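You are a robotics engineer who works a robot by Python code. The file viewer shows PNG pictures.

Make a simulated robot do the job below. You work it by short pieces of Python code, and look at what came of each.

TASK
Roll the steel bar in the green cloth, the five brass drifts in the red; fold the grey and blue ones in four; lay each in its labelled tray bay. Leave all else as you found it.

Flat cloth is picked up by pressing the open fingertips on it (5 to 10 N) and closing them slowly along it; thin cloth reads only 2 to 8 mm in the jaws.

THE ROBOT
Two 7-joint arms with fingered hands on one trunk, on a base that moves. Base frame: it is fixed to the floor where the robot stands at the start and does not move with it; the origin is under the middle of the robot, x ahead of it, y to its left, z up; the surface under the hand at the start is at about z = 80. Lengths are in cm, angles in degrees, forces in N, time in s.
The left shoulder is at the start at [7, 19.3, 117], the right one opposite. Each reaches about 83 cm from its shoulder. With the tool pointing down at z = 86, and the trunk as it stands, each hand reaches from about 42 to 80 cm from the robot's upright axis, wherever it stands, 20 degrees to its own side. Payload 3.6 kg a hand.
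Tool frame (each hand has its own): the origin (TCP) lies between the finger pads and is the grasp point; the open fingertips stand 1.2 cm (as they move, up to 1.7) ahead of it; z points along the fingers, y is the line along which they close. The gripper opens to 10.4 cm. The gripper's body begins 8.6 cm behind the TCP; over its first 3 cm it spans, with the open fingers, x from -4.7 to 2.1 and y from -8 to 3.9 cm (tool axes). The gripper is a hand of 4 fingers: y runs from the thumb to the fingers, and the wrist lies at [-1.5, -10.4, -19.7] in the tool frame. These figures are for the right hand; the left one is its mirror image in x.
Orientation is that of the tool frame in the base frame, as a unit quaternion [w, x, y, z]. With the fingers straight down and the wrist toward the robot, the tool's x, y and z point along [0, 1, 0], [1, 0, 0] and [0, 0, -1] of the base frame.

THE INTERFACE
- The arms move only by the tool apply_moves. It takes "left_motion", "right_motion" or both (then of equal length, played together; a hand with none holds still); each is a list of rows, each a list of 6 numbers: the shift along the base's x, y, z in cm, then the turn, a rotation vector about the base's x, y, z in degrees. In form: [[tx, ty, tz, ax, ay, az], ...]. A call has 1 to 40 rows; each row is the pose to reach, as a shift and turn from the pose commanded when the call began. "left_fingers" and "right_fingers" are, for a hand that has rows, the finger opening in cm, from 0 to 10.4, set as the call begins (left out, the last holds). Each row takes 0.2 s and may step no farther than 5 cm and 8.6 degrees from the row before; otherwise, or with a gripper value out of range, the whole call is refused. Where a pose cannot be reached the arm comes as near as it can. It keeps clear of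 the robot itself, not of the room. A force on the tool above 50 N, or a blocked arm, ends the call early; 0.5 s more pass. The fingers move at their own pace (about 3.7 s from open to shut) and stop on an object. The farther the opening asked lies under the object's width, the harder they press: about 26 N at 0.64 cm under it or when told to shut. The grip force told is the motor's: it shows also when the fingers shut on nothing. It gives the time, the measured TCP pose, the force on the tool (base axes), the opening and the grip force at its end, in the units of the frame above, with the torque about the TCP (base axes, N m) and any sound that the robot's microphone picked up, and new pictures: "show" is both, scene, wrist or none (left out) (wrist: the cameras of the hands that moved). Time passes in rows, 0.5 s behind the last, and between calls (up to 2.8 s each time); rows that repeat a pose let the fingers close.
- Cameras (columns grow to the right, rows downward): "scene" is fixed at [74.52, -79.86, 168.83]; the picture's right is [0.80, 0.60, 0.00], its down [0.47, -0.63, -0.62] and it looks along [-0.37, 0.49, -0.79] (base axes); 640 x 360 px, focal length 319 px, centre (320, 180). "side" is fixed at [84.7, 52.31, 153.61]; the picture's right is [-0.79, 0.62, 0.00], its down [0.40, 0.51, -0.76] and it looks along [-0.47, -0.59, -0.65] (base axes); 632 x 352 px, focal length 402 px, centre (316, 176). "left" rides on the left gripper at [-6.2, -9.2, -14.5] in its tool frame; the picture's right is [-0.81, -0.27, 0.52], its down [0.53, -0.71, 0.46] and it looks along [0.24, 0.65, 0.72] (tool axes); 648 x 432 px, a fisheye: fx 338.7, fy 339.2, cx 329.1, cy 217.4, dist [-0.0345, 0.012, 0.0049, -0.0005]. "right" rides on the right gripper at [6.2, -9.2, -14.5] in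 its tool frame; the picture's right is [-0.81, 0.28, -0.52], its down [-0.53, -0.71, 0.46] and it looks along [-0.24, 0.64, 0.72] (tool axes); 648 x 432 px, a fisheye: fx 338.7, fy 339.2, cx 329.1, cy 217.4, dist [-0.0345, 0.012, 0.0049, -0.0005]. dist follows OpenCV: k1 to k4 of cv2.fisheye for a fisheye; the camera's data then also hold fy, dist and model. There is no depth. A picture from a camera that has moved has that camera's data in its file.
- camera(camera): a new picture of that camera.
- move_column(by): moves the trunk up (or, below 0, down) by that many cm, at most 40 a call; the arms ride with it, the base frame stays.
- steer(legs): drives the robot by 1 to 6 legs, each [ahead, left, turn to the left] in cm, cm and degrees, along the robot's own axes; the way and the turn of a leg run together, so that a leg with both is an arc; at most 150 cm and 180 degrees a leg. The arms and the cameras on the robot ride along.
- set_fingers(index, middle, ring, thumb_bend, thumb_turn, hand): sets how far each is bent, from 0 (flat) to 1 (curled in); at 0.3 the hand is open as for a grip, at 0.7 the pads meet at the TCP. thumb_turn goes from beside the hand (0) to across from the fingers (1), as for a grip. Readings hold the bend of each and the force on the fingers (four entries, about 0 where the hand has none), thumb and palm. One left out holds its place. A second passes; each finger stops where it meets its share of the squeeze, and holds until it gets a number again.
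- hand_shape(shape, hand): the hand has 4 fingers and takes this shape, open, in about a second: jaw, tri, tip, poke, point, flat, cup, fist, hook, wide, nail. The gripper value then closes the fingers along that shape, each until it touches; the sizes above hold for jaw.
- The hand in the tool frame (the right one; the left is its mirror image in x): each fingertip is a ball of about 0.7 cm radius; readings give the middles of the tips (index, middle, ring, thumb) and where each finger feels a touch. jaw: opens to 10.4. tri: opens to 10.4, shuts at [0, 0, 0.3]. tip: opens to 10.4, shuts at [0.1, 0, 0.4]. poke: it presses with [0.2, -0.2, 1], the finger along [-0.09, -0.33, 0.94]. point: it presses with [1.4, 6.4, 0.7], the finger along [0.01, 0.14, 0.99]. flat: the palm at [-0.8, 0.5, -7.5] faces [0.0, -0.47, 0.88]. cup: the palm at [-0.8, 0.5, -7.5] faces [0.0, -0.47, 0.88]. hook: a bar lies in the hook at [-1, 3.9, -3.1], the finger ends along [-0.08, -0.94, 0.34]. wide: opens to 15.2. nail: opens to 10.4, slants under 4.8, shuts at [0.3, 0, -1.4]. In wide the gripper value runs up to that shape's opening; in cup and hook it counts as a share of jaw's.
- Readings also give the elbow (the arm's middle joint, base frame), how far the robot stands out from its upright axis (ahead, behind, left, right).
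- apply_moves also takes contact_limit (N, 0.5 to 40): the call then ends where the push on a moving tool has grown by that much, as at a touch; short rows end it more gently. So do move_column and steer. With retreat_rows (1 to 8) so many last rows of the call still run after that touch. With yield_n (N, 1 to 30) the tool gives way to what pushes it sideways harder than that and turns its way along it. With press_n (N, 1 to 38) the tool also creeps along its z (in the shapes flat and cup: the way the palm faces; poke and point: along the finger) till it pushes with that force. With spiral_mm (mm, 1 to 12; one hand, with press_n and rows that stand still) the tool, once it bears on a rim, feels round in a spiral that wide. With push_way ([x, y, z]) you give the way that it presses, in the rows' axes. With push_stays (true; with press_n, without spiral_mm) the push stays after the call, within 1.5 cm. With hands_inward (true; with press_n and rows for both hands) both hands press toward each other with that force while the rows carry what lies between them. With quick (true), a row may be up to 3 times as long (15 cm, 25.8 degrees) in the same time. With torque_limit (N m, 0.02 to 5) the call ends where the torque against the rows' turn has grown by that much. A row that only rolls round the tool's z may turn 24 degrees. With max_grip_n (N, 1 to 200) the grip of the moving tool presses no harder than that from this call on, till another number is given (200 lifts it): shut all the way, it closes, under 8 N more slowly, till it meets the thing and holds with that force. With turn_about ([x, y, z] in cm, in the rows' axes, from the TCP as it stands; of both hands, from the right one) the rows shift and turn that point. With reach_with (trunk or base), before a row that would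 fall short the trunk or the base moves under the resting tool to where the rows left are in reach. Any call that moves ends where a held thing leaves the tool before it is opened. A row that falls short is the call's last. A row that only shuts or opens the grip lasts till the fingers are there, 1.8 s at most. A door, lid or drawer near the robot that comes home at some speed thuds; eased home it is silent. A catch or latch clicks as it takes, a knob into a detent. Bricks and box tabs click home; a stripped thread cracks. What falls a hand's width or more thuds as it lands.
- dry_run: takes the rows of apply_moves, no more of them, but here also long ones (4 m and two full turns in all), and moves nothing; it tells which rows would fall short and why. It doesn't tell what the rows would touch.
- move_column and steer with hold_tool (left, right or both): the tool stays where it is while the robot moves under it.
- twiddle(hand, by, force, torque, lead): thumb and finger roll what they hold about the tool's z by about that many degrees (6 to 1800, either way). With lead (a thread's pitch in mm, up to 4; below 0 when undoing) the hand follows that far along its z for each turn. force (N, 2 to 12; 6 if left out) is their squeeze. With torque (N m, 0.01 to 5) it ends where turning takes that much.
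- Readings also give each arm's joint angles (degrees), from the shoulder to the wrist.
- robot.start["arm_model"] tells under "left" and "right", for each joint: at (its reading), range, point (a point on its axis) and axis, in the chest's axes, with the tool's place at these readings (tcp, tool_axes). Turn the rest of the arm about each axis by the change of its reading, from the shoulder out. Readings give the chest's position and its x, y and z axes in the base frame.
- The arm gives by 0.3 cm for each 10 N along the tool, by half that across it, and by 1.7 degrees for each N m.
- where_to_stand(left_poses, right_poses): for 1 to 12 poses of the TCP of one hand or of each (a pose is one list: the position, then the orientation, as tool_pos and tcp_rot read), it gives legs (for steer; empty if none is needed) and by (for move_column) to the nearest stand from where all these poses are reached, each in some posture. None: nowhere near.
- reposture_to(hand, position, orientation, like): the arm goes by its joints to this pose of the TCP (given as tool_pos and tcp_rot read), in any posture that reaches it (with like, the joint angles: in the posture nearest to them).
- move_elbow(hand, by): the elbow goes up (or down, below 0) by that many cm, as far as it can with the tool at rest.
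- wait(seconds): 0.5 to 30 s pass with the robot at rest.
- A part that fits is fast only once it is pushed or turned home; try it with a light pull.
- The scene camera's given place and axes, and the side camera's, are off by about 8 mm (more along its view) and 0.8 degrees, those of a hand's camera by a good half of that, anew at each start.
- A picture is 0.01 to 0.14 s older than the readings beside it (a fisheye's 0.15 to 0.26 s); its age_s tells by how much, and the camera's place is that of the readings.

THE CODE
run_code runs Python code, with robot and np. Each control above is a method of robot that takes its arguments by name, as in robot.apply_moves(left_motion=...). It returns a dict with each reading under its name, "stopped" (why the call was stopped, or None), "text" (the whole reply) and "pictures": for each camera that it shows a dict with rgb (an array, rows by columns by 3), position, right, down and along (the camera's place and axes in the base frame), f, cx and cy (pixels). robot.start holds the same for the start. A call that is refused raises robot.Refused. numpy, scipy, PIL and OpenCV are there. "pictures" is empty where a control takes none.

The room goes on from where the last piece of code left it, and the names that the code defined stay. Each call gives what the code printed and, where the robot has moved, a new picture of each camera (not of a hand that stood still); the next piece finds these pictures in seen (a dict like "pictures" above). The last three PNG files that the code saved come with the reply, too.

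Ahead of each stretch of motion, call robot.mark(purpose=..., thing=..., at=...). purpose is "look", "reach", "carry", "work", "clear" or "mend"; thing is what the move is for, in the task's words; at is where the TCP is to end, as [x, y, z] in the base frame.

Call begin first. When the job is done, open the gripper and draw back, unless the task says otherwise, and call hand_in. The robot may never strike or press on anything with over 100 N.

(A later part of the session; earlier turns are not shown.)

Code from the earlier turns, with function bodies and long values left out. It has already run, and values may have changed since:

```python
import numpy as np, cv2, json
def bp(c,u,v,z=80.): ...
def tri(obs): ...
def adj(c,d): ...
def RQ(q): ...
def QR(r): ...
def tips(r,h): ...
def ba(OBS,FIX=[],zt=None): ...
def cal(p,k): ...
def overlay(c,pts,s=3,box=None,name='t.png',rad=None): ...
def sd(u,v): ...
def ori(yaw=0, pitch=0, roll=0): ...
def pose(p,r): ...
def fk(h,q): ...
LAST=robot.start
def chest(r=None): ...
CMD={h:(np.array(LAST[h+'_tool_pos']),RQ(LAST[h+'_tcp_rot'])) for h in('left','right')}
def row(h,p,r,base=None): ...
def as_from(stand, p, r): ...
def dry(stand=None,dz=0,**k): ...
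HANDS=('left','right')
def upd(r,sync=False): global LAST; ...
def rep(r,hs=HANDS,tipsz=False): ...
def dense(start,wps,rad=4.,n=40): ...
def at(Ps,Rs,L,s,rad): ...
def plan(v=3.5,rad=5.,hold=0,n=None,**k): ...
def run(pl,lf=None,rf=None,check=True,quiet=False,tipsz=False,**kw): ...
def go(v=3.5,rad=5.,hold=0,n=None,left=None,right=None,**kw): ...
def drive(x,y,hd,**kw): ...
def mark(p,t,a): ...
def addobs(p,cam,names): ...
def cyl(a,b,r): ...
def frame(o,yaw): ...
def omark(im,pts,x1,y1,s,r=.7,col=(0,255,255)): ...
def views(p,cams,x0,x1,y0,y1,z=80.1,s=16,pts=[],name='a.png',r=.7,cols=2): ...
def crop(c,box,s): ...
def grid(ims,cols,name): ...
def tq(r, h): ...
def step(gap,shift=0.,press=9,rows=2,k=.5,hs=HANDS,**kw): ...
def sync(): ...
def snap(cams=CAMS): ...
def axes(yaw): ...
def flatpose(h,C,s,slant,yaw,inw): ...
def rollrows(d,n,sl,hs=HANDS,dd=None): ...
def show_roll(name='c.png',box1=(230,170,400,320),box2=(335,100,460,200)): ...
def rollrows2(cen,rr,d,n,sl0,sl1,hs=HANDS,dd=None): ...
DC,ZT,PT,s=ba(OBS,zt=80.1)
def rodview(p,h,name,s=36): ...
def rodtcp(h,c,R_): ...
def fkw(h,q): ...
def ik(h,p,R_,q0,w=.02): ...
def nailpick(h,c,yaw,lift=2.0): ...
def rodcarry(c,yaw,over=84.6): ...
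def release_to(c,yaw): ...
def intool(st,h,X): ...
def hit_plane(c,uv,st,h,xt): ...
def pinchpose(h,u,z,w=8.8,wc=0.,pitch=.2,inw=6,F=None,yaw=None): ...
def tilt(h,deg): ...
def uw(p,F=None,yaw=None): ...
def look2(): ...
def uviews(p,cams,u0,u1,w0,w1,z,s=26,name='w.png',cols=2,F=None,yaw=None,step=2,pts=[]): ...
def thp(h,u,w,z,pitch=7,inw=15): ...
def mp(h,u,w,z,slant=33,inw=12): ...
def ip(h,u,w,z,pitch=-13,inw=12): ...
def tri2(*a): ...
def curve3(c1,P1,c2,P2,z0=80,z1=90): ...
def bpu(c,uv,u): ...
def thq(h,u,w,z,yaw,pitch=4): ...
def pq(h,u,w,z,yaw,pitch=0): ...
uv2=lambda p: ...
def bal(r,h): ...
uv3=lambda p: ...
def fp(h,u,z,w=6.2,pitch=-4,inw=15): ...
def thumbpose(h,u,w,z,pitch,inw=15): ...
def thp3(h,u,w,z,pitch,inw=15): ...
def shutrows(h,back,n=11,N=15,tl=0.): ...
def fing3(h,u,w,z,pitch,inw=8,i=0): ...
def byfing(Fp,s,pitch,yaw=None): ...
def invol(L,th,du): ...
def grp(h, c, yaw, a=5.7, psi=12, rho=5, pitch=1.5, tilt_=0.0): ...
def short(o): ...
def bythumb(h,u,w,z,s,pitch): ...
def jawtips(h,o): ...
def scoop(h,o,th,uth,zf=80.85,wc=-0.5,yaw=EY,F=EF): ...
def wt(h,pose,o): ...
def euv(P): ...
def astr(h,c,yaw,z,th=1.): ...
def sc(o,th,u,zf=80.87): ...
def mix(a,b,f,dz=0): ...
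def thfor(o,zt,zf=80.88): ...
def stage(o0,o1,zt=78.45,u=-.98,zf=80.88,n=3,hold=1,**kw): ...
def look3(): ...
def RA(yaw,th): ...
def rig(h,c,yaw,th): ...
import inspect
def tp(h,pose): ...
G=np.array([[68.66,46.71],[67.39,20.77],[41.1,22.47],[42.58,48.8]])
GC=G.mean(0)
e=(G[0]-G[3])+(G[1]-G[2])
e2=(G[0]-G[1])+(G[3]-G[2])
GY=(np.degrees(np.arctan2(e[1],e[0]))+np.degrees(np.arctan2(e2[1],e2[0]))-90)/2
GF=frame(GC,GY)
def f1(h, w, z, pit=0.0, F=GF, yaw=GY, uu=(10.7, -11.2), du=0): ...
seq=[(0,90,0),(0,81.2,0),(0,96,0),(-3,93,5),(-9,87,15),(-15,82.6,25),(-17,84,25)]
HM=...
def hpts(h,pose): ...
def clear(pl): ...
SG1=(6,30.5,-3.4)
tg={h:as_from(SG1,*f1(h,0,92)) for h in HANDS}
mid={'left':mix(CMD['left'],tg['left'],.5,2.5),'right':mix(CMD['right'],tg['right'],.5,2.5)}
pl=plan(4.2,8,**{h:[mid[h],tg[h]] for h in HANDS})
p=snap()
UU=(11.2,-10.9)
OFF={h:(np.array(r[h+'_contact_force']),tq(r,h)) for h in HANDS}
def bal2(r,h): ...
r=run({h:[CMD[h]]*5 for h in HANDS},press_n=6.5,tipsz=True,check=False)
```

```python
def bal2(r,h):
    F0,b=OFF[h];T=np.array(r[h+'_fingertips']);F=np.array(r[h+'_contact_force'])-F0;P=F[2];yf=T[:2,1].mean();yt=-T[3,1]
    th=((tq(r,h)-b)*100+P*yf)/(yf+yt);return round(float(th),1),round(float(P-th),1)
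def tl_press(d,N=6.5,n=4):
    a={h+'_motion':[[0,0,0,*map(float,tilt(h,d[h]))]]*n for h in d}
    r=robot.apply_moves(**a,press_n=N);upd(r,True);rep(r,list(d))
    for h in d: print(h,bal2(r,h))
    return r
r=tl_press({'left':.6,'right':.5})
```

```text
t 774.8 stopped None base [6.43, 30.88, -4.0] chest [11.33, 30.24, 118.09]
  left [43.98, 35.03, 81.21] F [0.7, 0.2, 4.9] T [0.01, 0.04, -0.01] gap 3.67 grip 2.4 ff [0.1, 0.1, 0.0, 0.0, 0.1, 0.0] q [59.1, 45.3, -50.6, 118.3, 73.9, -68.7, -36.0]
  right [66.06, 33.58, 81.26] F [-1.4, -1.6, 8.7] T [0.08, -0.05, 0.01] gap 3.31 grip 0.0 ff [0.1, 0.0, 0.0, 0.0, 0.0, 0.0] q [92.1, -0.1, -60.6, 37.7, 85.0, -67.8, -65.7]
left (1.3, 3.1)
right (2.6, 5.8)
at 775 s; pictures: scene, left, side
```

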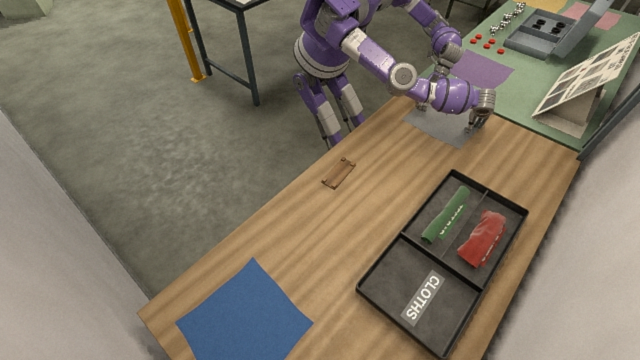

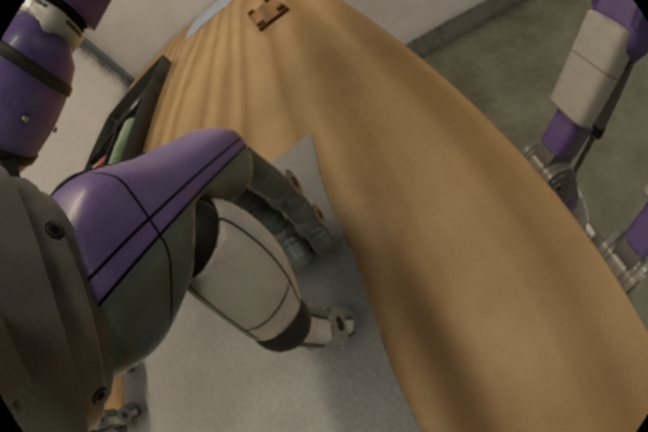

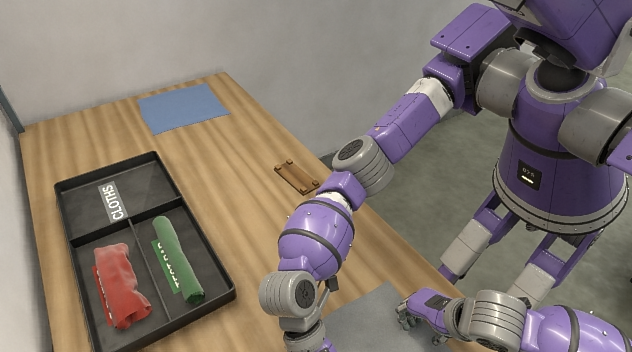

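```python
mark('work','grey cloth',CMD['right'][0])
r=robot.apply_moves(left_motion=[list(map(float,x)) for x in shutrows('left',0,N=11,tl=-.1)],right_motion=[list(map(float,x)) for x in shutrows('right',0,N=11,tl=-.1)],left_fingers=0,right_fingers=0,max_grip_n=12,press_n=6)
upd(r,True);rep(r,tipsz=True)
p=snap()
grid([crop(p['left'],(150,100,520,432),2.4),crop(p['right'],(0,30,440,432),2.)],2,'c.png')
```

```text
t 777.4 stopped None base [6.43, 30.88, -4.0] chest [11.35, 30.24, 118.09]
  left [43.99, 35.01, 81.22] F [0.2, 0.6, 5.0] T [0.06, 0.04, -0.03] gap 0.0 grip 12.3 ff [0.0, 0.0, 0.0, 0.0, 0.0, 0.1] q [59.2, 45.2, -50.6, 118.3, 73.8, -68.8, -35.9]
    tips [[-0.7, 0.26, 0.38], [1.17, 0.17, 0.37], [2.68, 0.01, 0.12], [0.18, -0.16, 0.19]] world [[43.28, 34.79, 80.84], [45.15, 34.77, 80.85], [46.66, 34.84, 81.1], [44.18, 35.16, 81.03]]
  right [66.07, 33.64, 81.45] F [-1.2, -1.2, 5.5] T [0.01, -0.05, -0.03] gap 0.0 grip 11.8 ff [0.0, 0.1, 0.1, 0.0, 0.0, 0.1] q [92.1, 0.2, -60.6, 38.5, 84.8, -67.9, -65.2]
    tips [[0.52, 0.33, 0.54], [-1.05, 0.39, 0.46], [-2.81, -0.01, 0.04], [-0.1, -0.95, 0.48]] world [[65.58, 34.0, 80.91], [67.15, 33.96, 80.99], [68.87, 33.45, 81.43], [66.11, 32.68, 80.97]]
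at 778 s; pictures: scene, right, left, side, c.png
```

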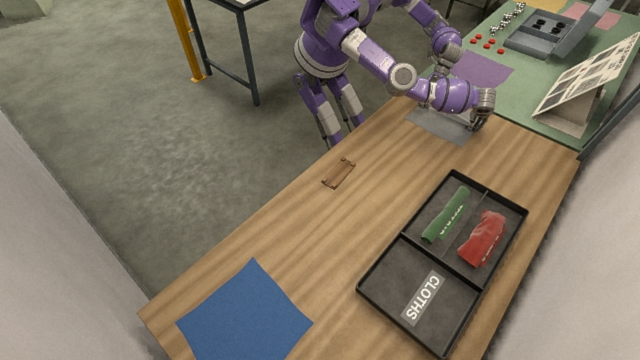

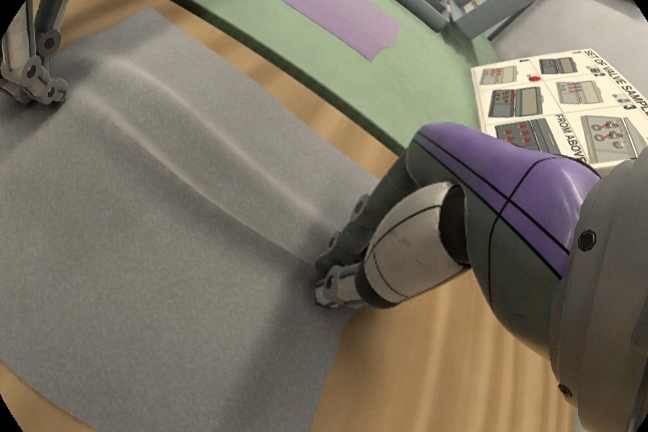

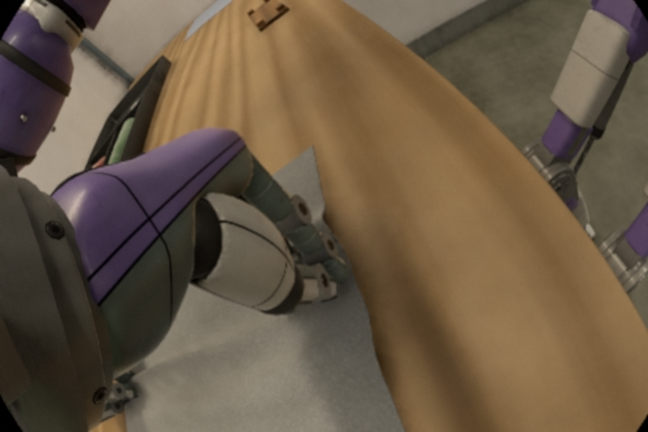

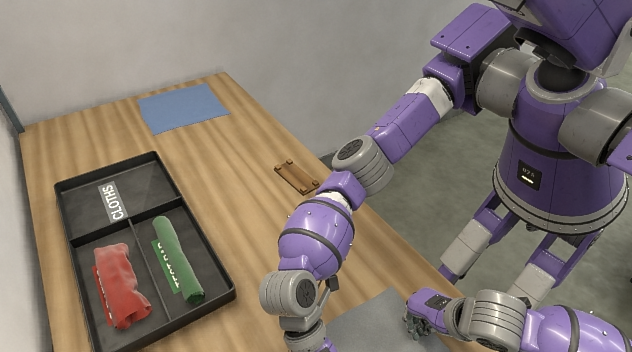

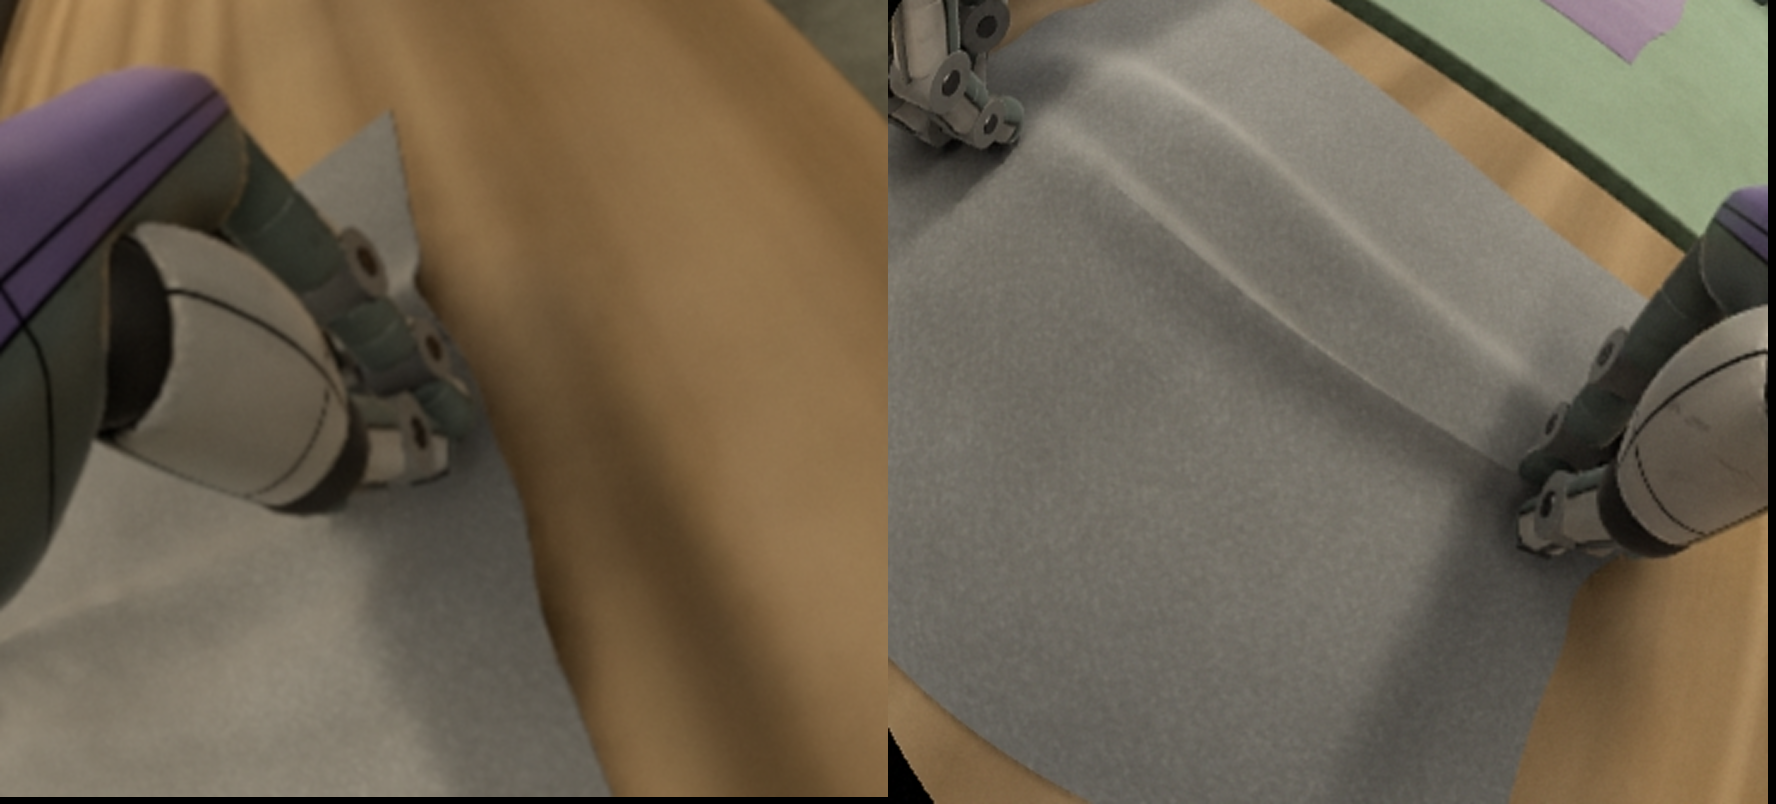

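```python
uviews(p,['left','right','scene','side'],-16,16,-16,16,80.1,s=24,name='w.png',F=GF,yaw=GY)
grid([crop(p['left'],(260,200,400,340),6),crop(p['right'],(260,210,400,350),6),crop(p['right'],(0,30,140,170),6),crop(p['left'],(70,330,172,432),6*140/102)],2,'c.png')
print(LAST['left_bend'],LAST['right_bend'])
```

```text
[0.7, 0.71, 0.72, 0.7, 1.0] [0.68, 0.7, 0.72, 0.7, 1.0]
at 778 s; pictures: w.png, c.png
```

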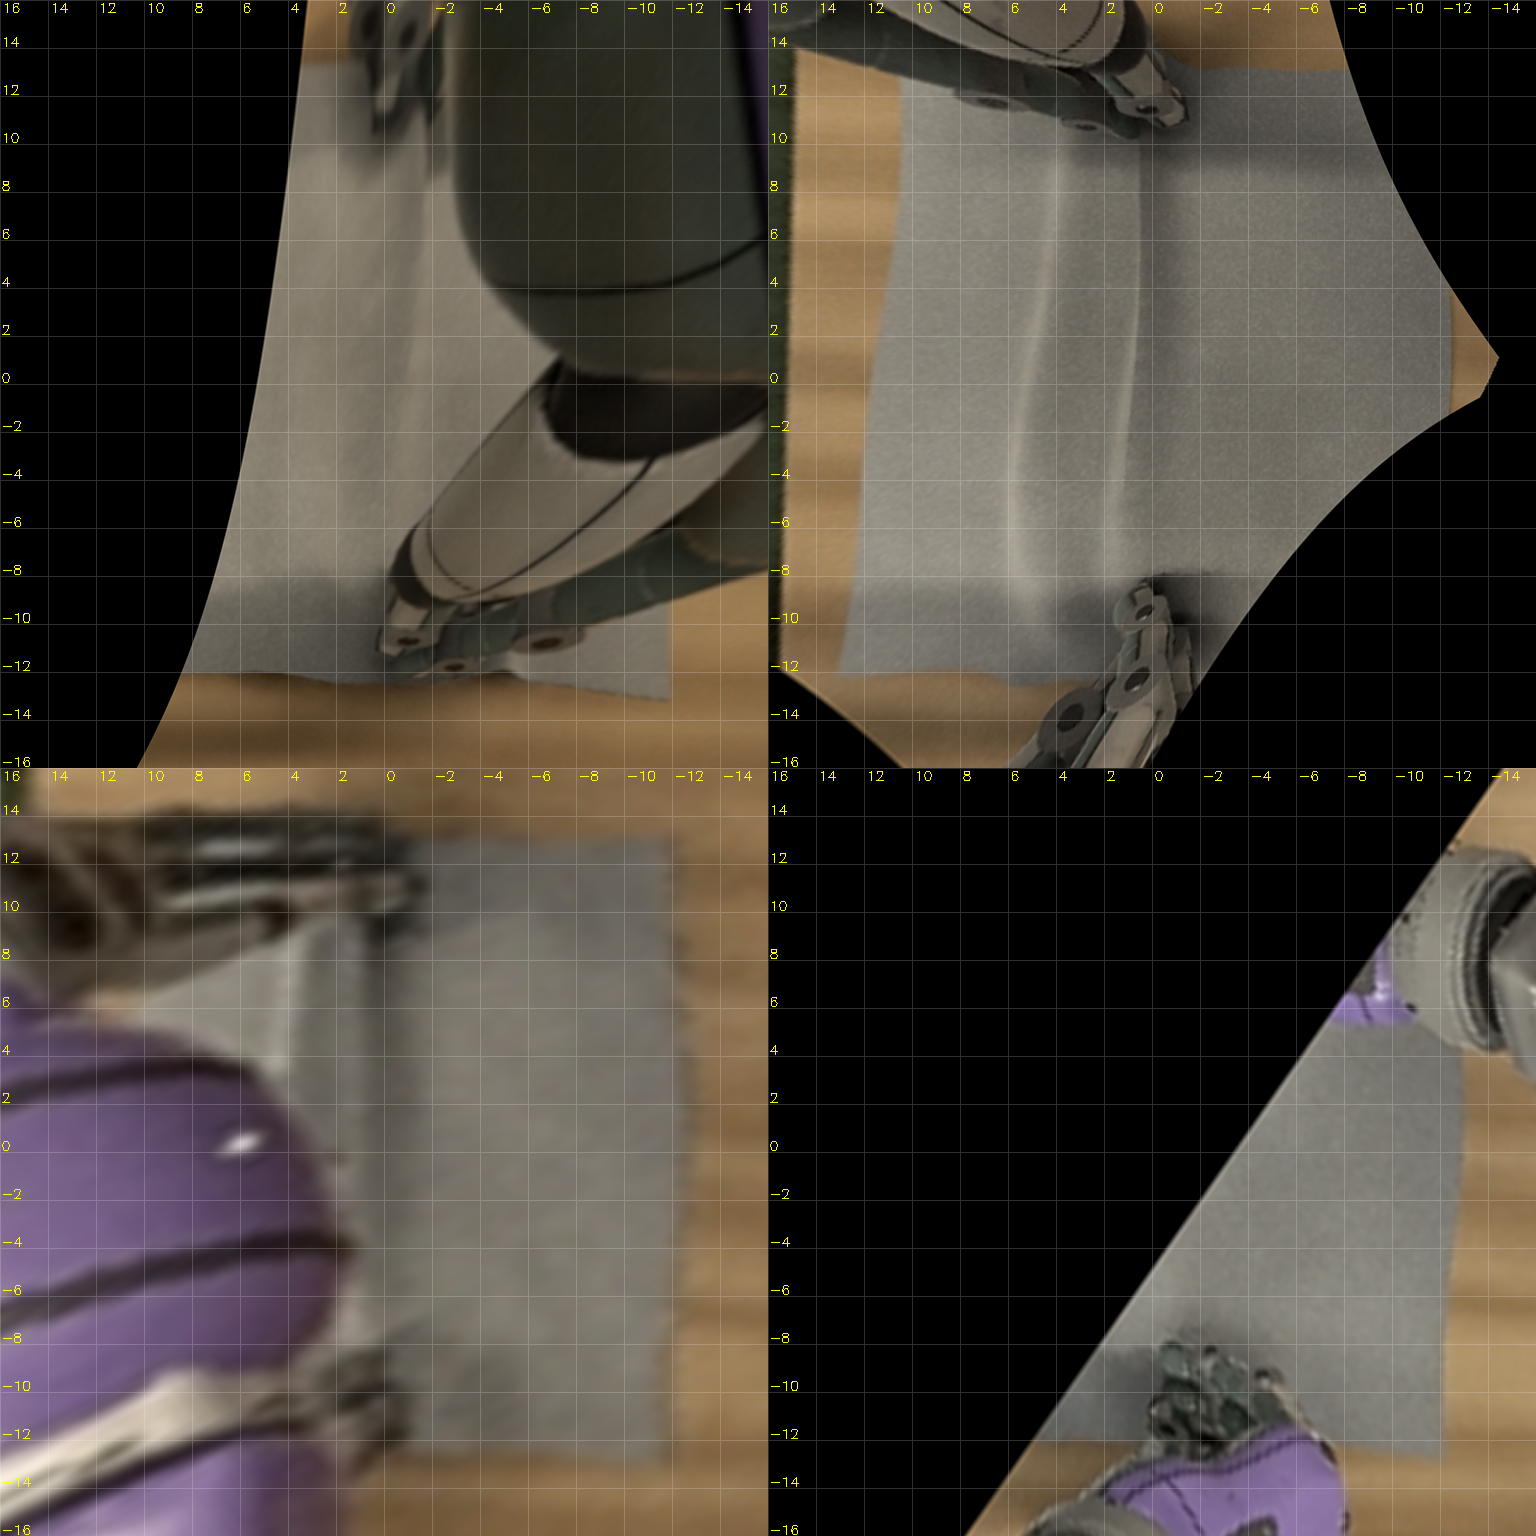

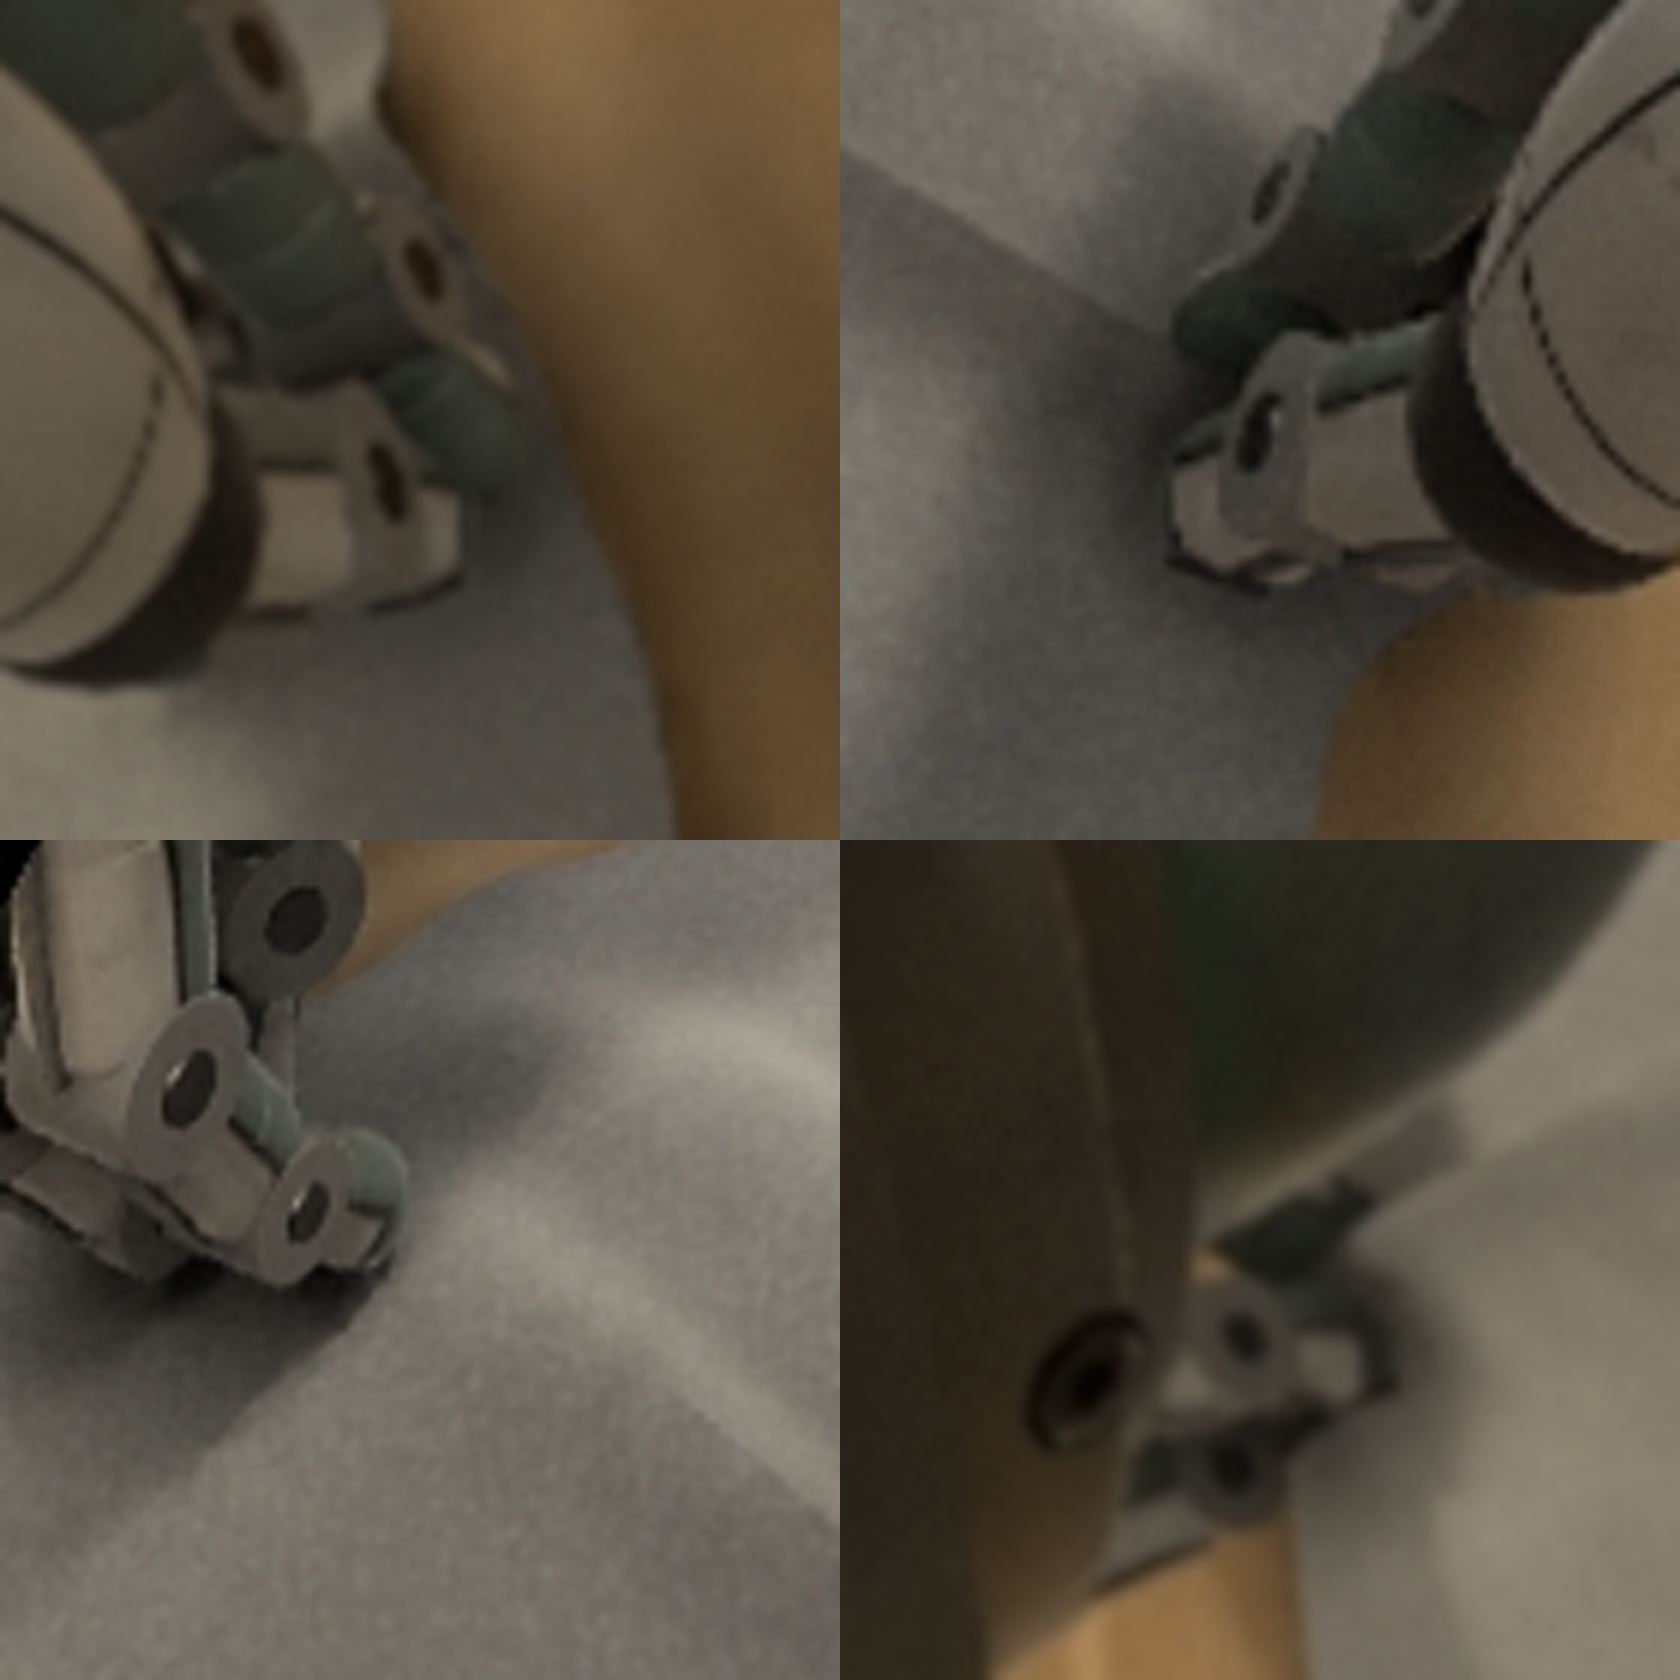

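```python
mark('mend','grey cloth',f1('left',1.05,81.2,uu=UU)[0])
P=lambda w,z,pt=-.3:(GF(-10.6,w,z),ori(GY-90,.2+pt))
r=run({'left':[P(-.35,81.9),P(-.2,82.4),P(.2,82.7),P(.6,82.8),P(.95,82.8),P(1.05,82.7),P(1.05,82.5),P(1.05,82.2),P(1.05,81.8),P(1.05,81.45)]},lf=4.8,quiet=True)
OFF['left']=(np.array(r['left_contact_force']),tq(r,'left'));print(OFF)
r=run({'left':[CMD['left']]*5},press_n=7.5,tipsz=True,check=False);print(bal2(r,'left'))
p=snap()
uviews(p,['left','right','scene','side'],-16,16,-16,16,80.1,s=24,name='w.png',F=GF,yaw=GY)
```

```text
{'left': (array([0.5, 0. , 1.9]), 0.00865985696013259), 'right': (array([-0.3, -0.3,  0.3]), -0.0024776190081331837)}
t 781.3 stopped None base [6.43, 30.88, -4.0] chest [11.31, 30.25, 118.1]
  left [44.37, 36.37, 81.23] F [-1.5, 0.6, 11.2] T [-0.01, 0.02, -0.02] gap 4.68 grip 0.0 ff [0.0, 0.0, 0.0, 0.1, 0.0, 0.1] q [58.8, 47.0, -49.5, 117.6, 76.3, -68.6, -39.0]
    tips [[-0.59, 3.09, 0.42], [1.13, 2.99, 0.4], [2.8, 3.04, 0.1], [-0.02, -3.25, 0.35]] world [[43.57, 33.33, 80.81], [45.29, 33.31, 80.83], [46.96, 33.15, 81.13], [44.57, 39.61, 80.88]]
(4.2, 5.1)
at 781 s; pictures: scene, left, side, w.png
```

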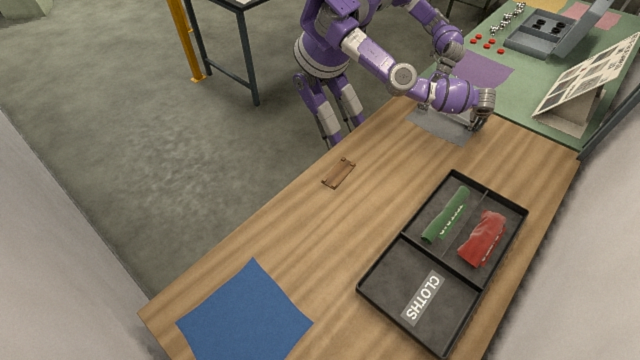

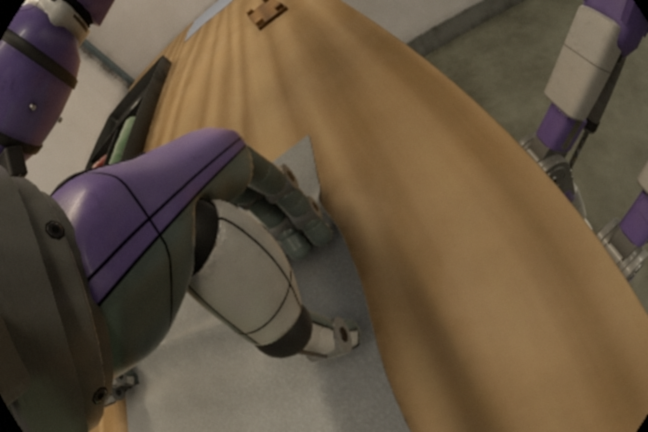

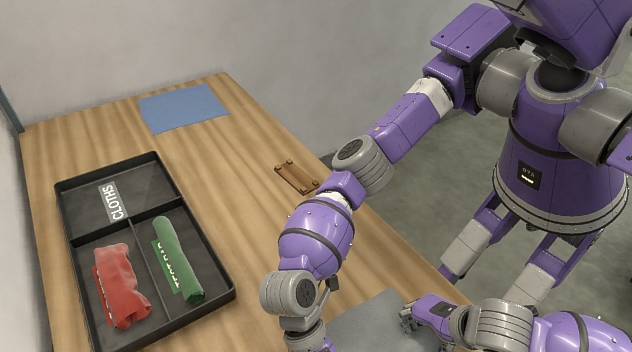

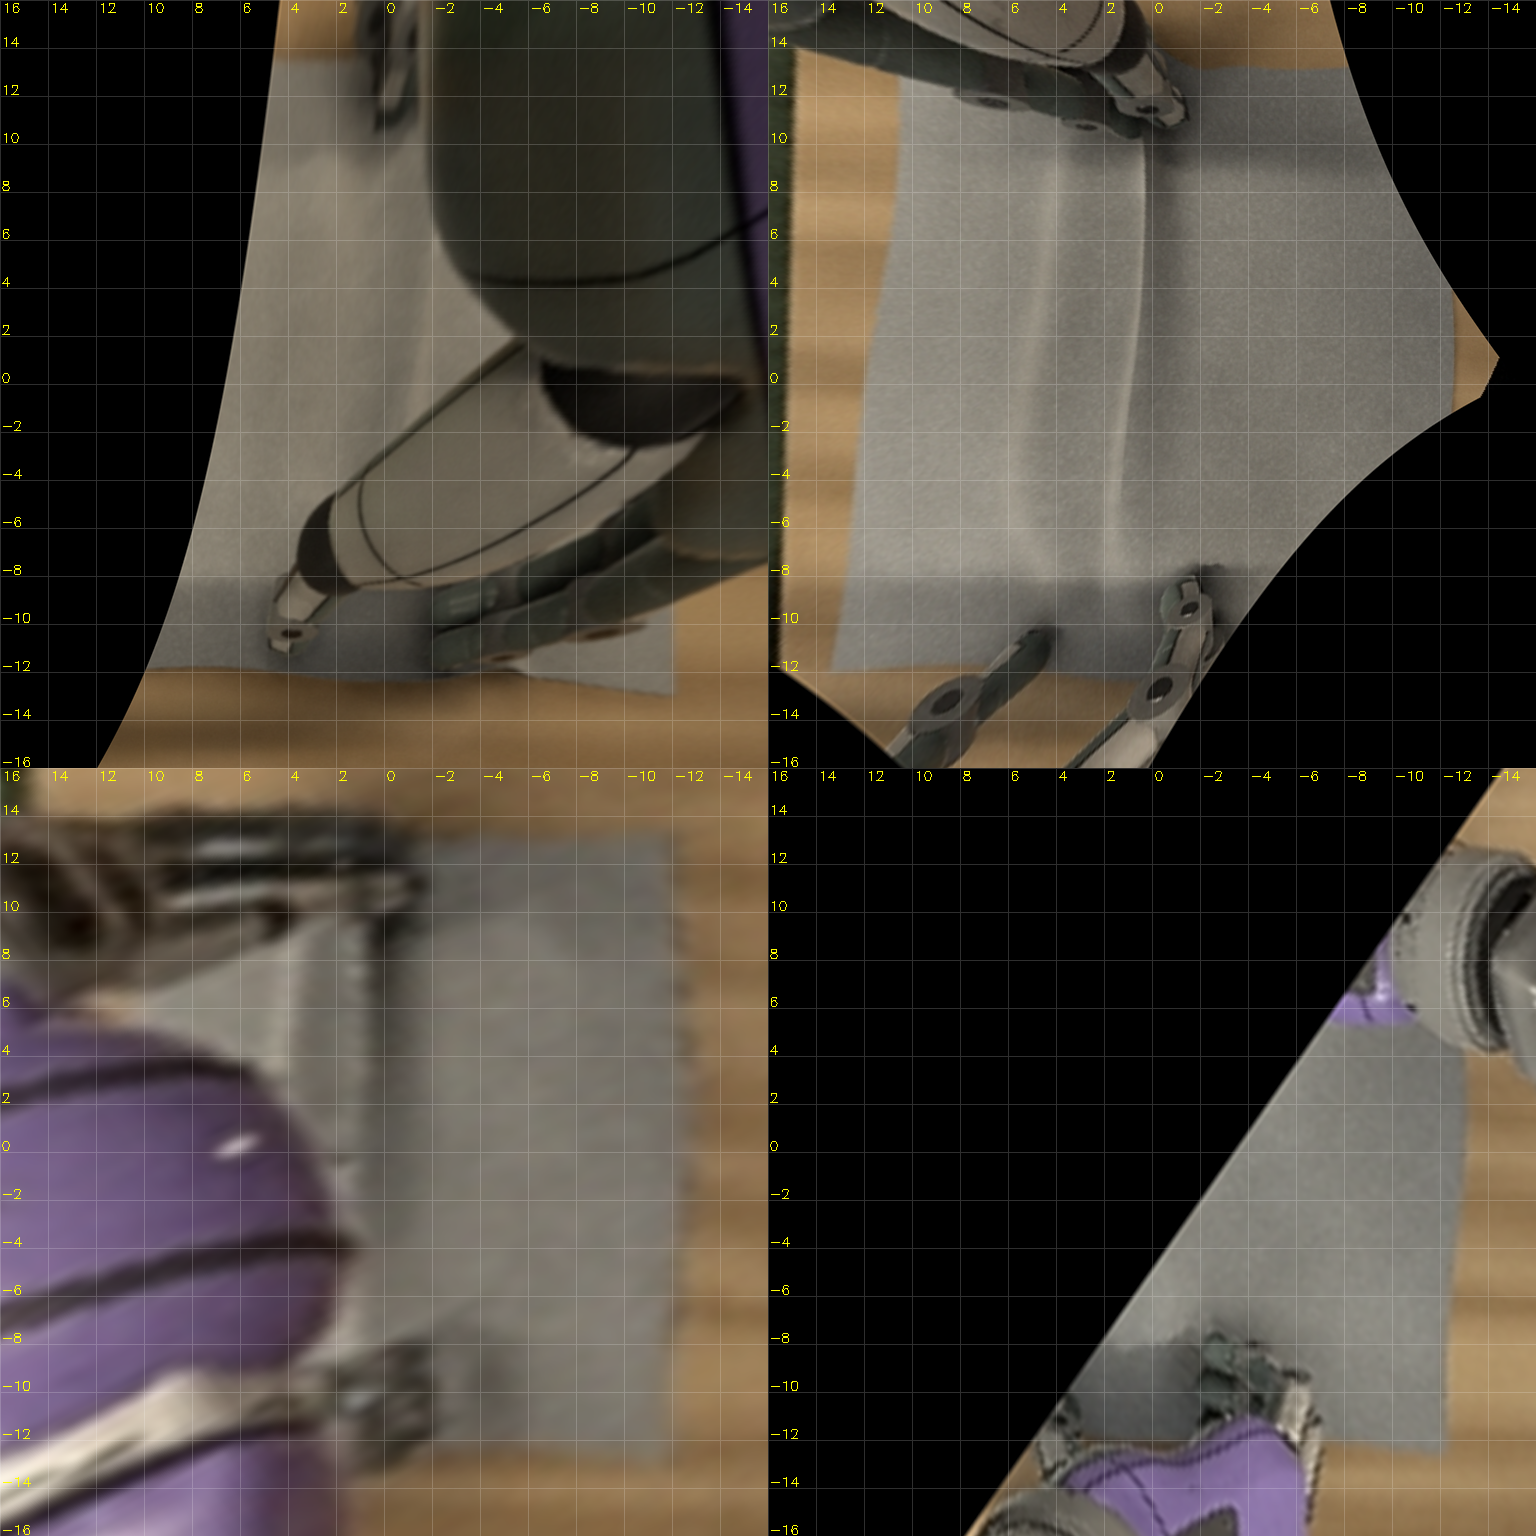

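```python
OFF['left']=(np.array([.1,0,.5]),.05)
rows=[[0,0,0,*map(float,tilt('left',-.15-.35*min(1,i/8)))] for i in range(13)]
r=robot.apply_moves(left_motion=rows,left_fingers=0,max_grip_n=12,press_n=8)
upd(r,True);rep(r,tipsz=True)
p=snap()
uviews(p,['left','right','scene','side'],-16,16,-16,16,80.1,s=24,name='w.png',F=GF,yaw=GY)
grid([crop(p['left'],(260,200,400,340),6),crop(p['right'],(0,30,140,170),6)],2,'c.png')
```

```text
t 784.1 stopped None base [6.43, 30.88, -4.0] chest [11.32, 30.24, 118.09]
  left [44.4, 36.4, 81.26] F [-0.4, -0.5, 7.8] T [0.06, 0.01, -0.02] gap 0.0 grip 11.9 ff [0.0, 0.0, 0.0, 0.1, 0.1, 0.0] q [58.7, 47.1, -49.4, 117.6, 76.5, -68.4, -39.2]
    tips [[-0.59, 0.23, 0.36], [1.22, 0.28, 0.39], [2.84, 0.05, -0.05], [0.34, -0.88, 0.28]] world [[43.8, 36.21, 80.9], [45.6, 36.04, 80.87], [47.23, 36.16, 81.32], [44.8, 37.25, 80.98]]
  right [66.06, 33.63, 81.45] F [-0.9, -1.0, 5.6] T [0.0, -0.04, -0.02] gap 0.0 grip 12.2 ff [0.0, 0.0, 0.0, 0.0, 0.0, 0.0] q [92.1, 0.2, -60.6, 38.5, 84.8, -67.8, -65.2]
    tips [[0.52, 0.33, 0.54], [-1.05, 0.39, 0.46], [-2.81, -0.01, 0.04], [-0.1, -0.95, 0.48]] world [[65.57, 33.99, 80.91], [67.14, 33.95, 80.99], [68.86, 33.44, 81.43], [66.1, 32.67, 80.97]]
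at 784 s; pictures: scene, left, side, w.png, c.png
```

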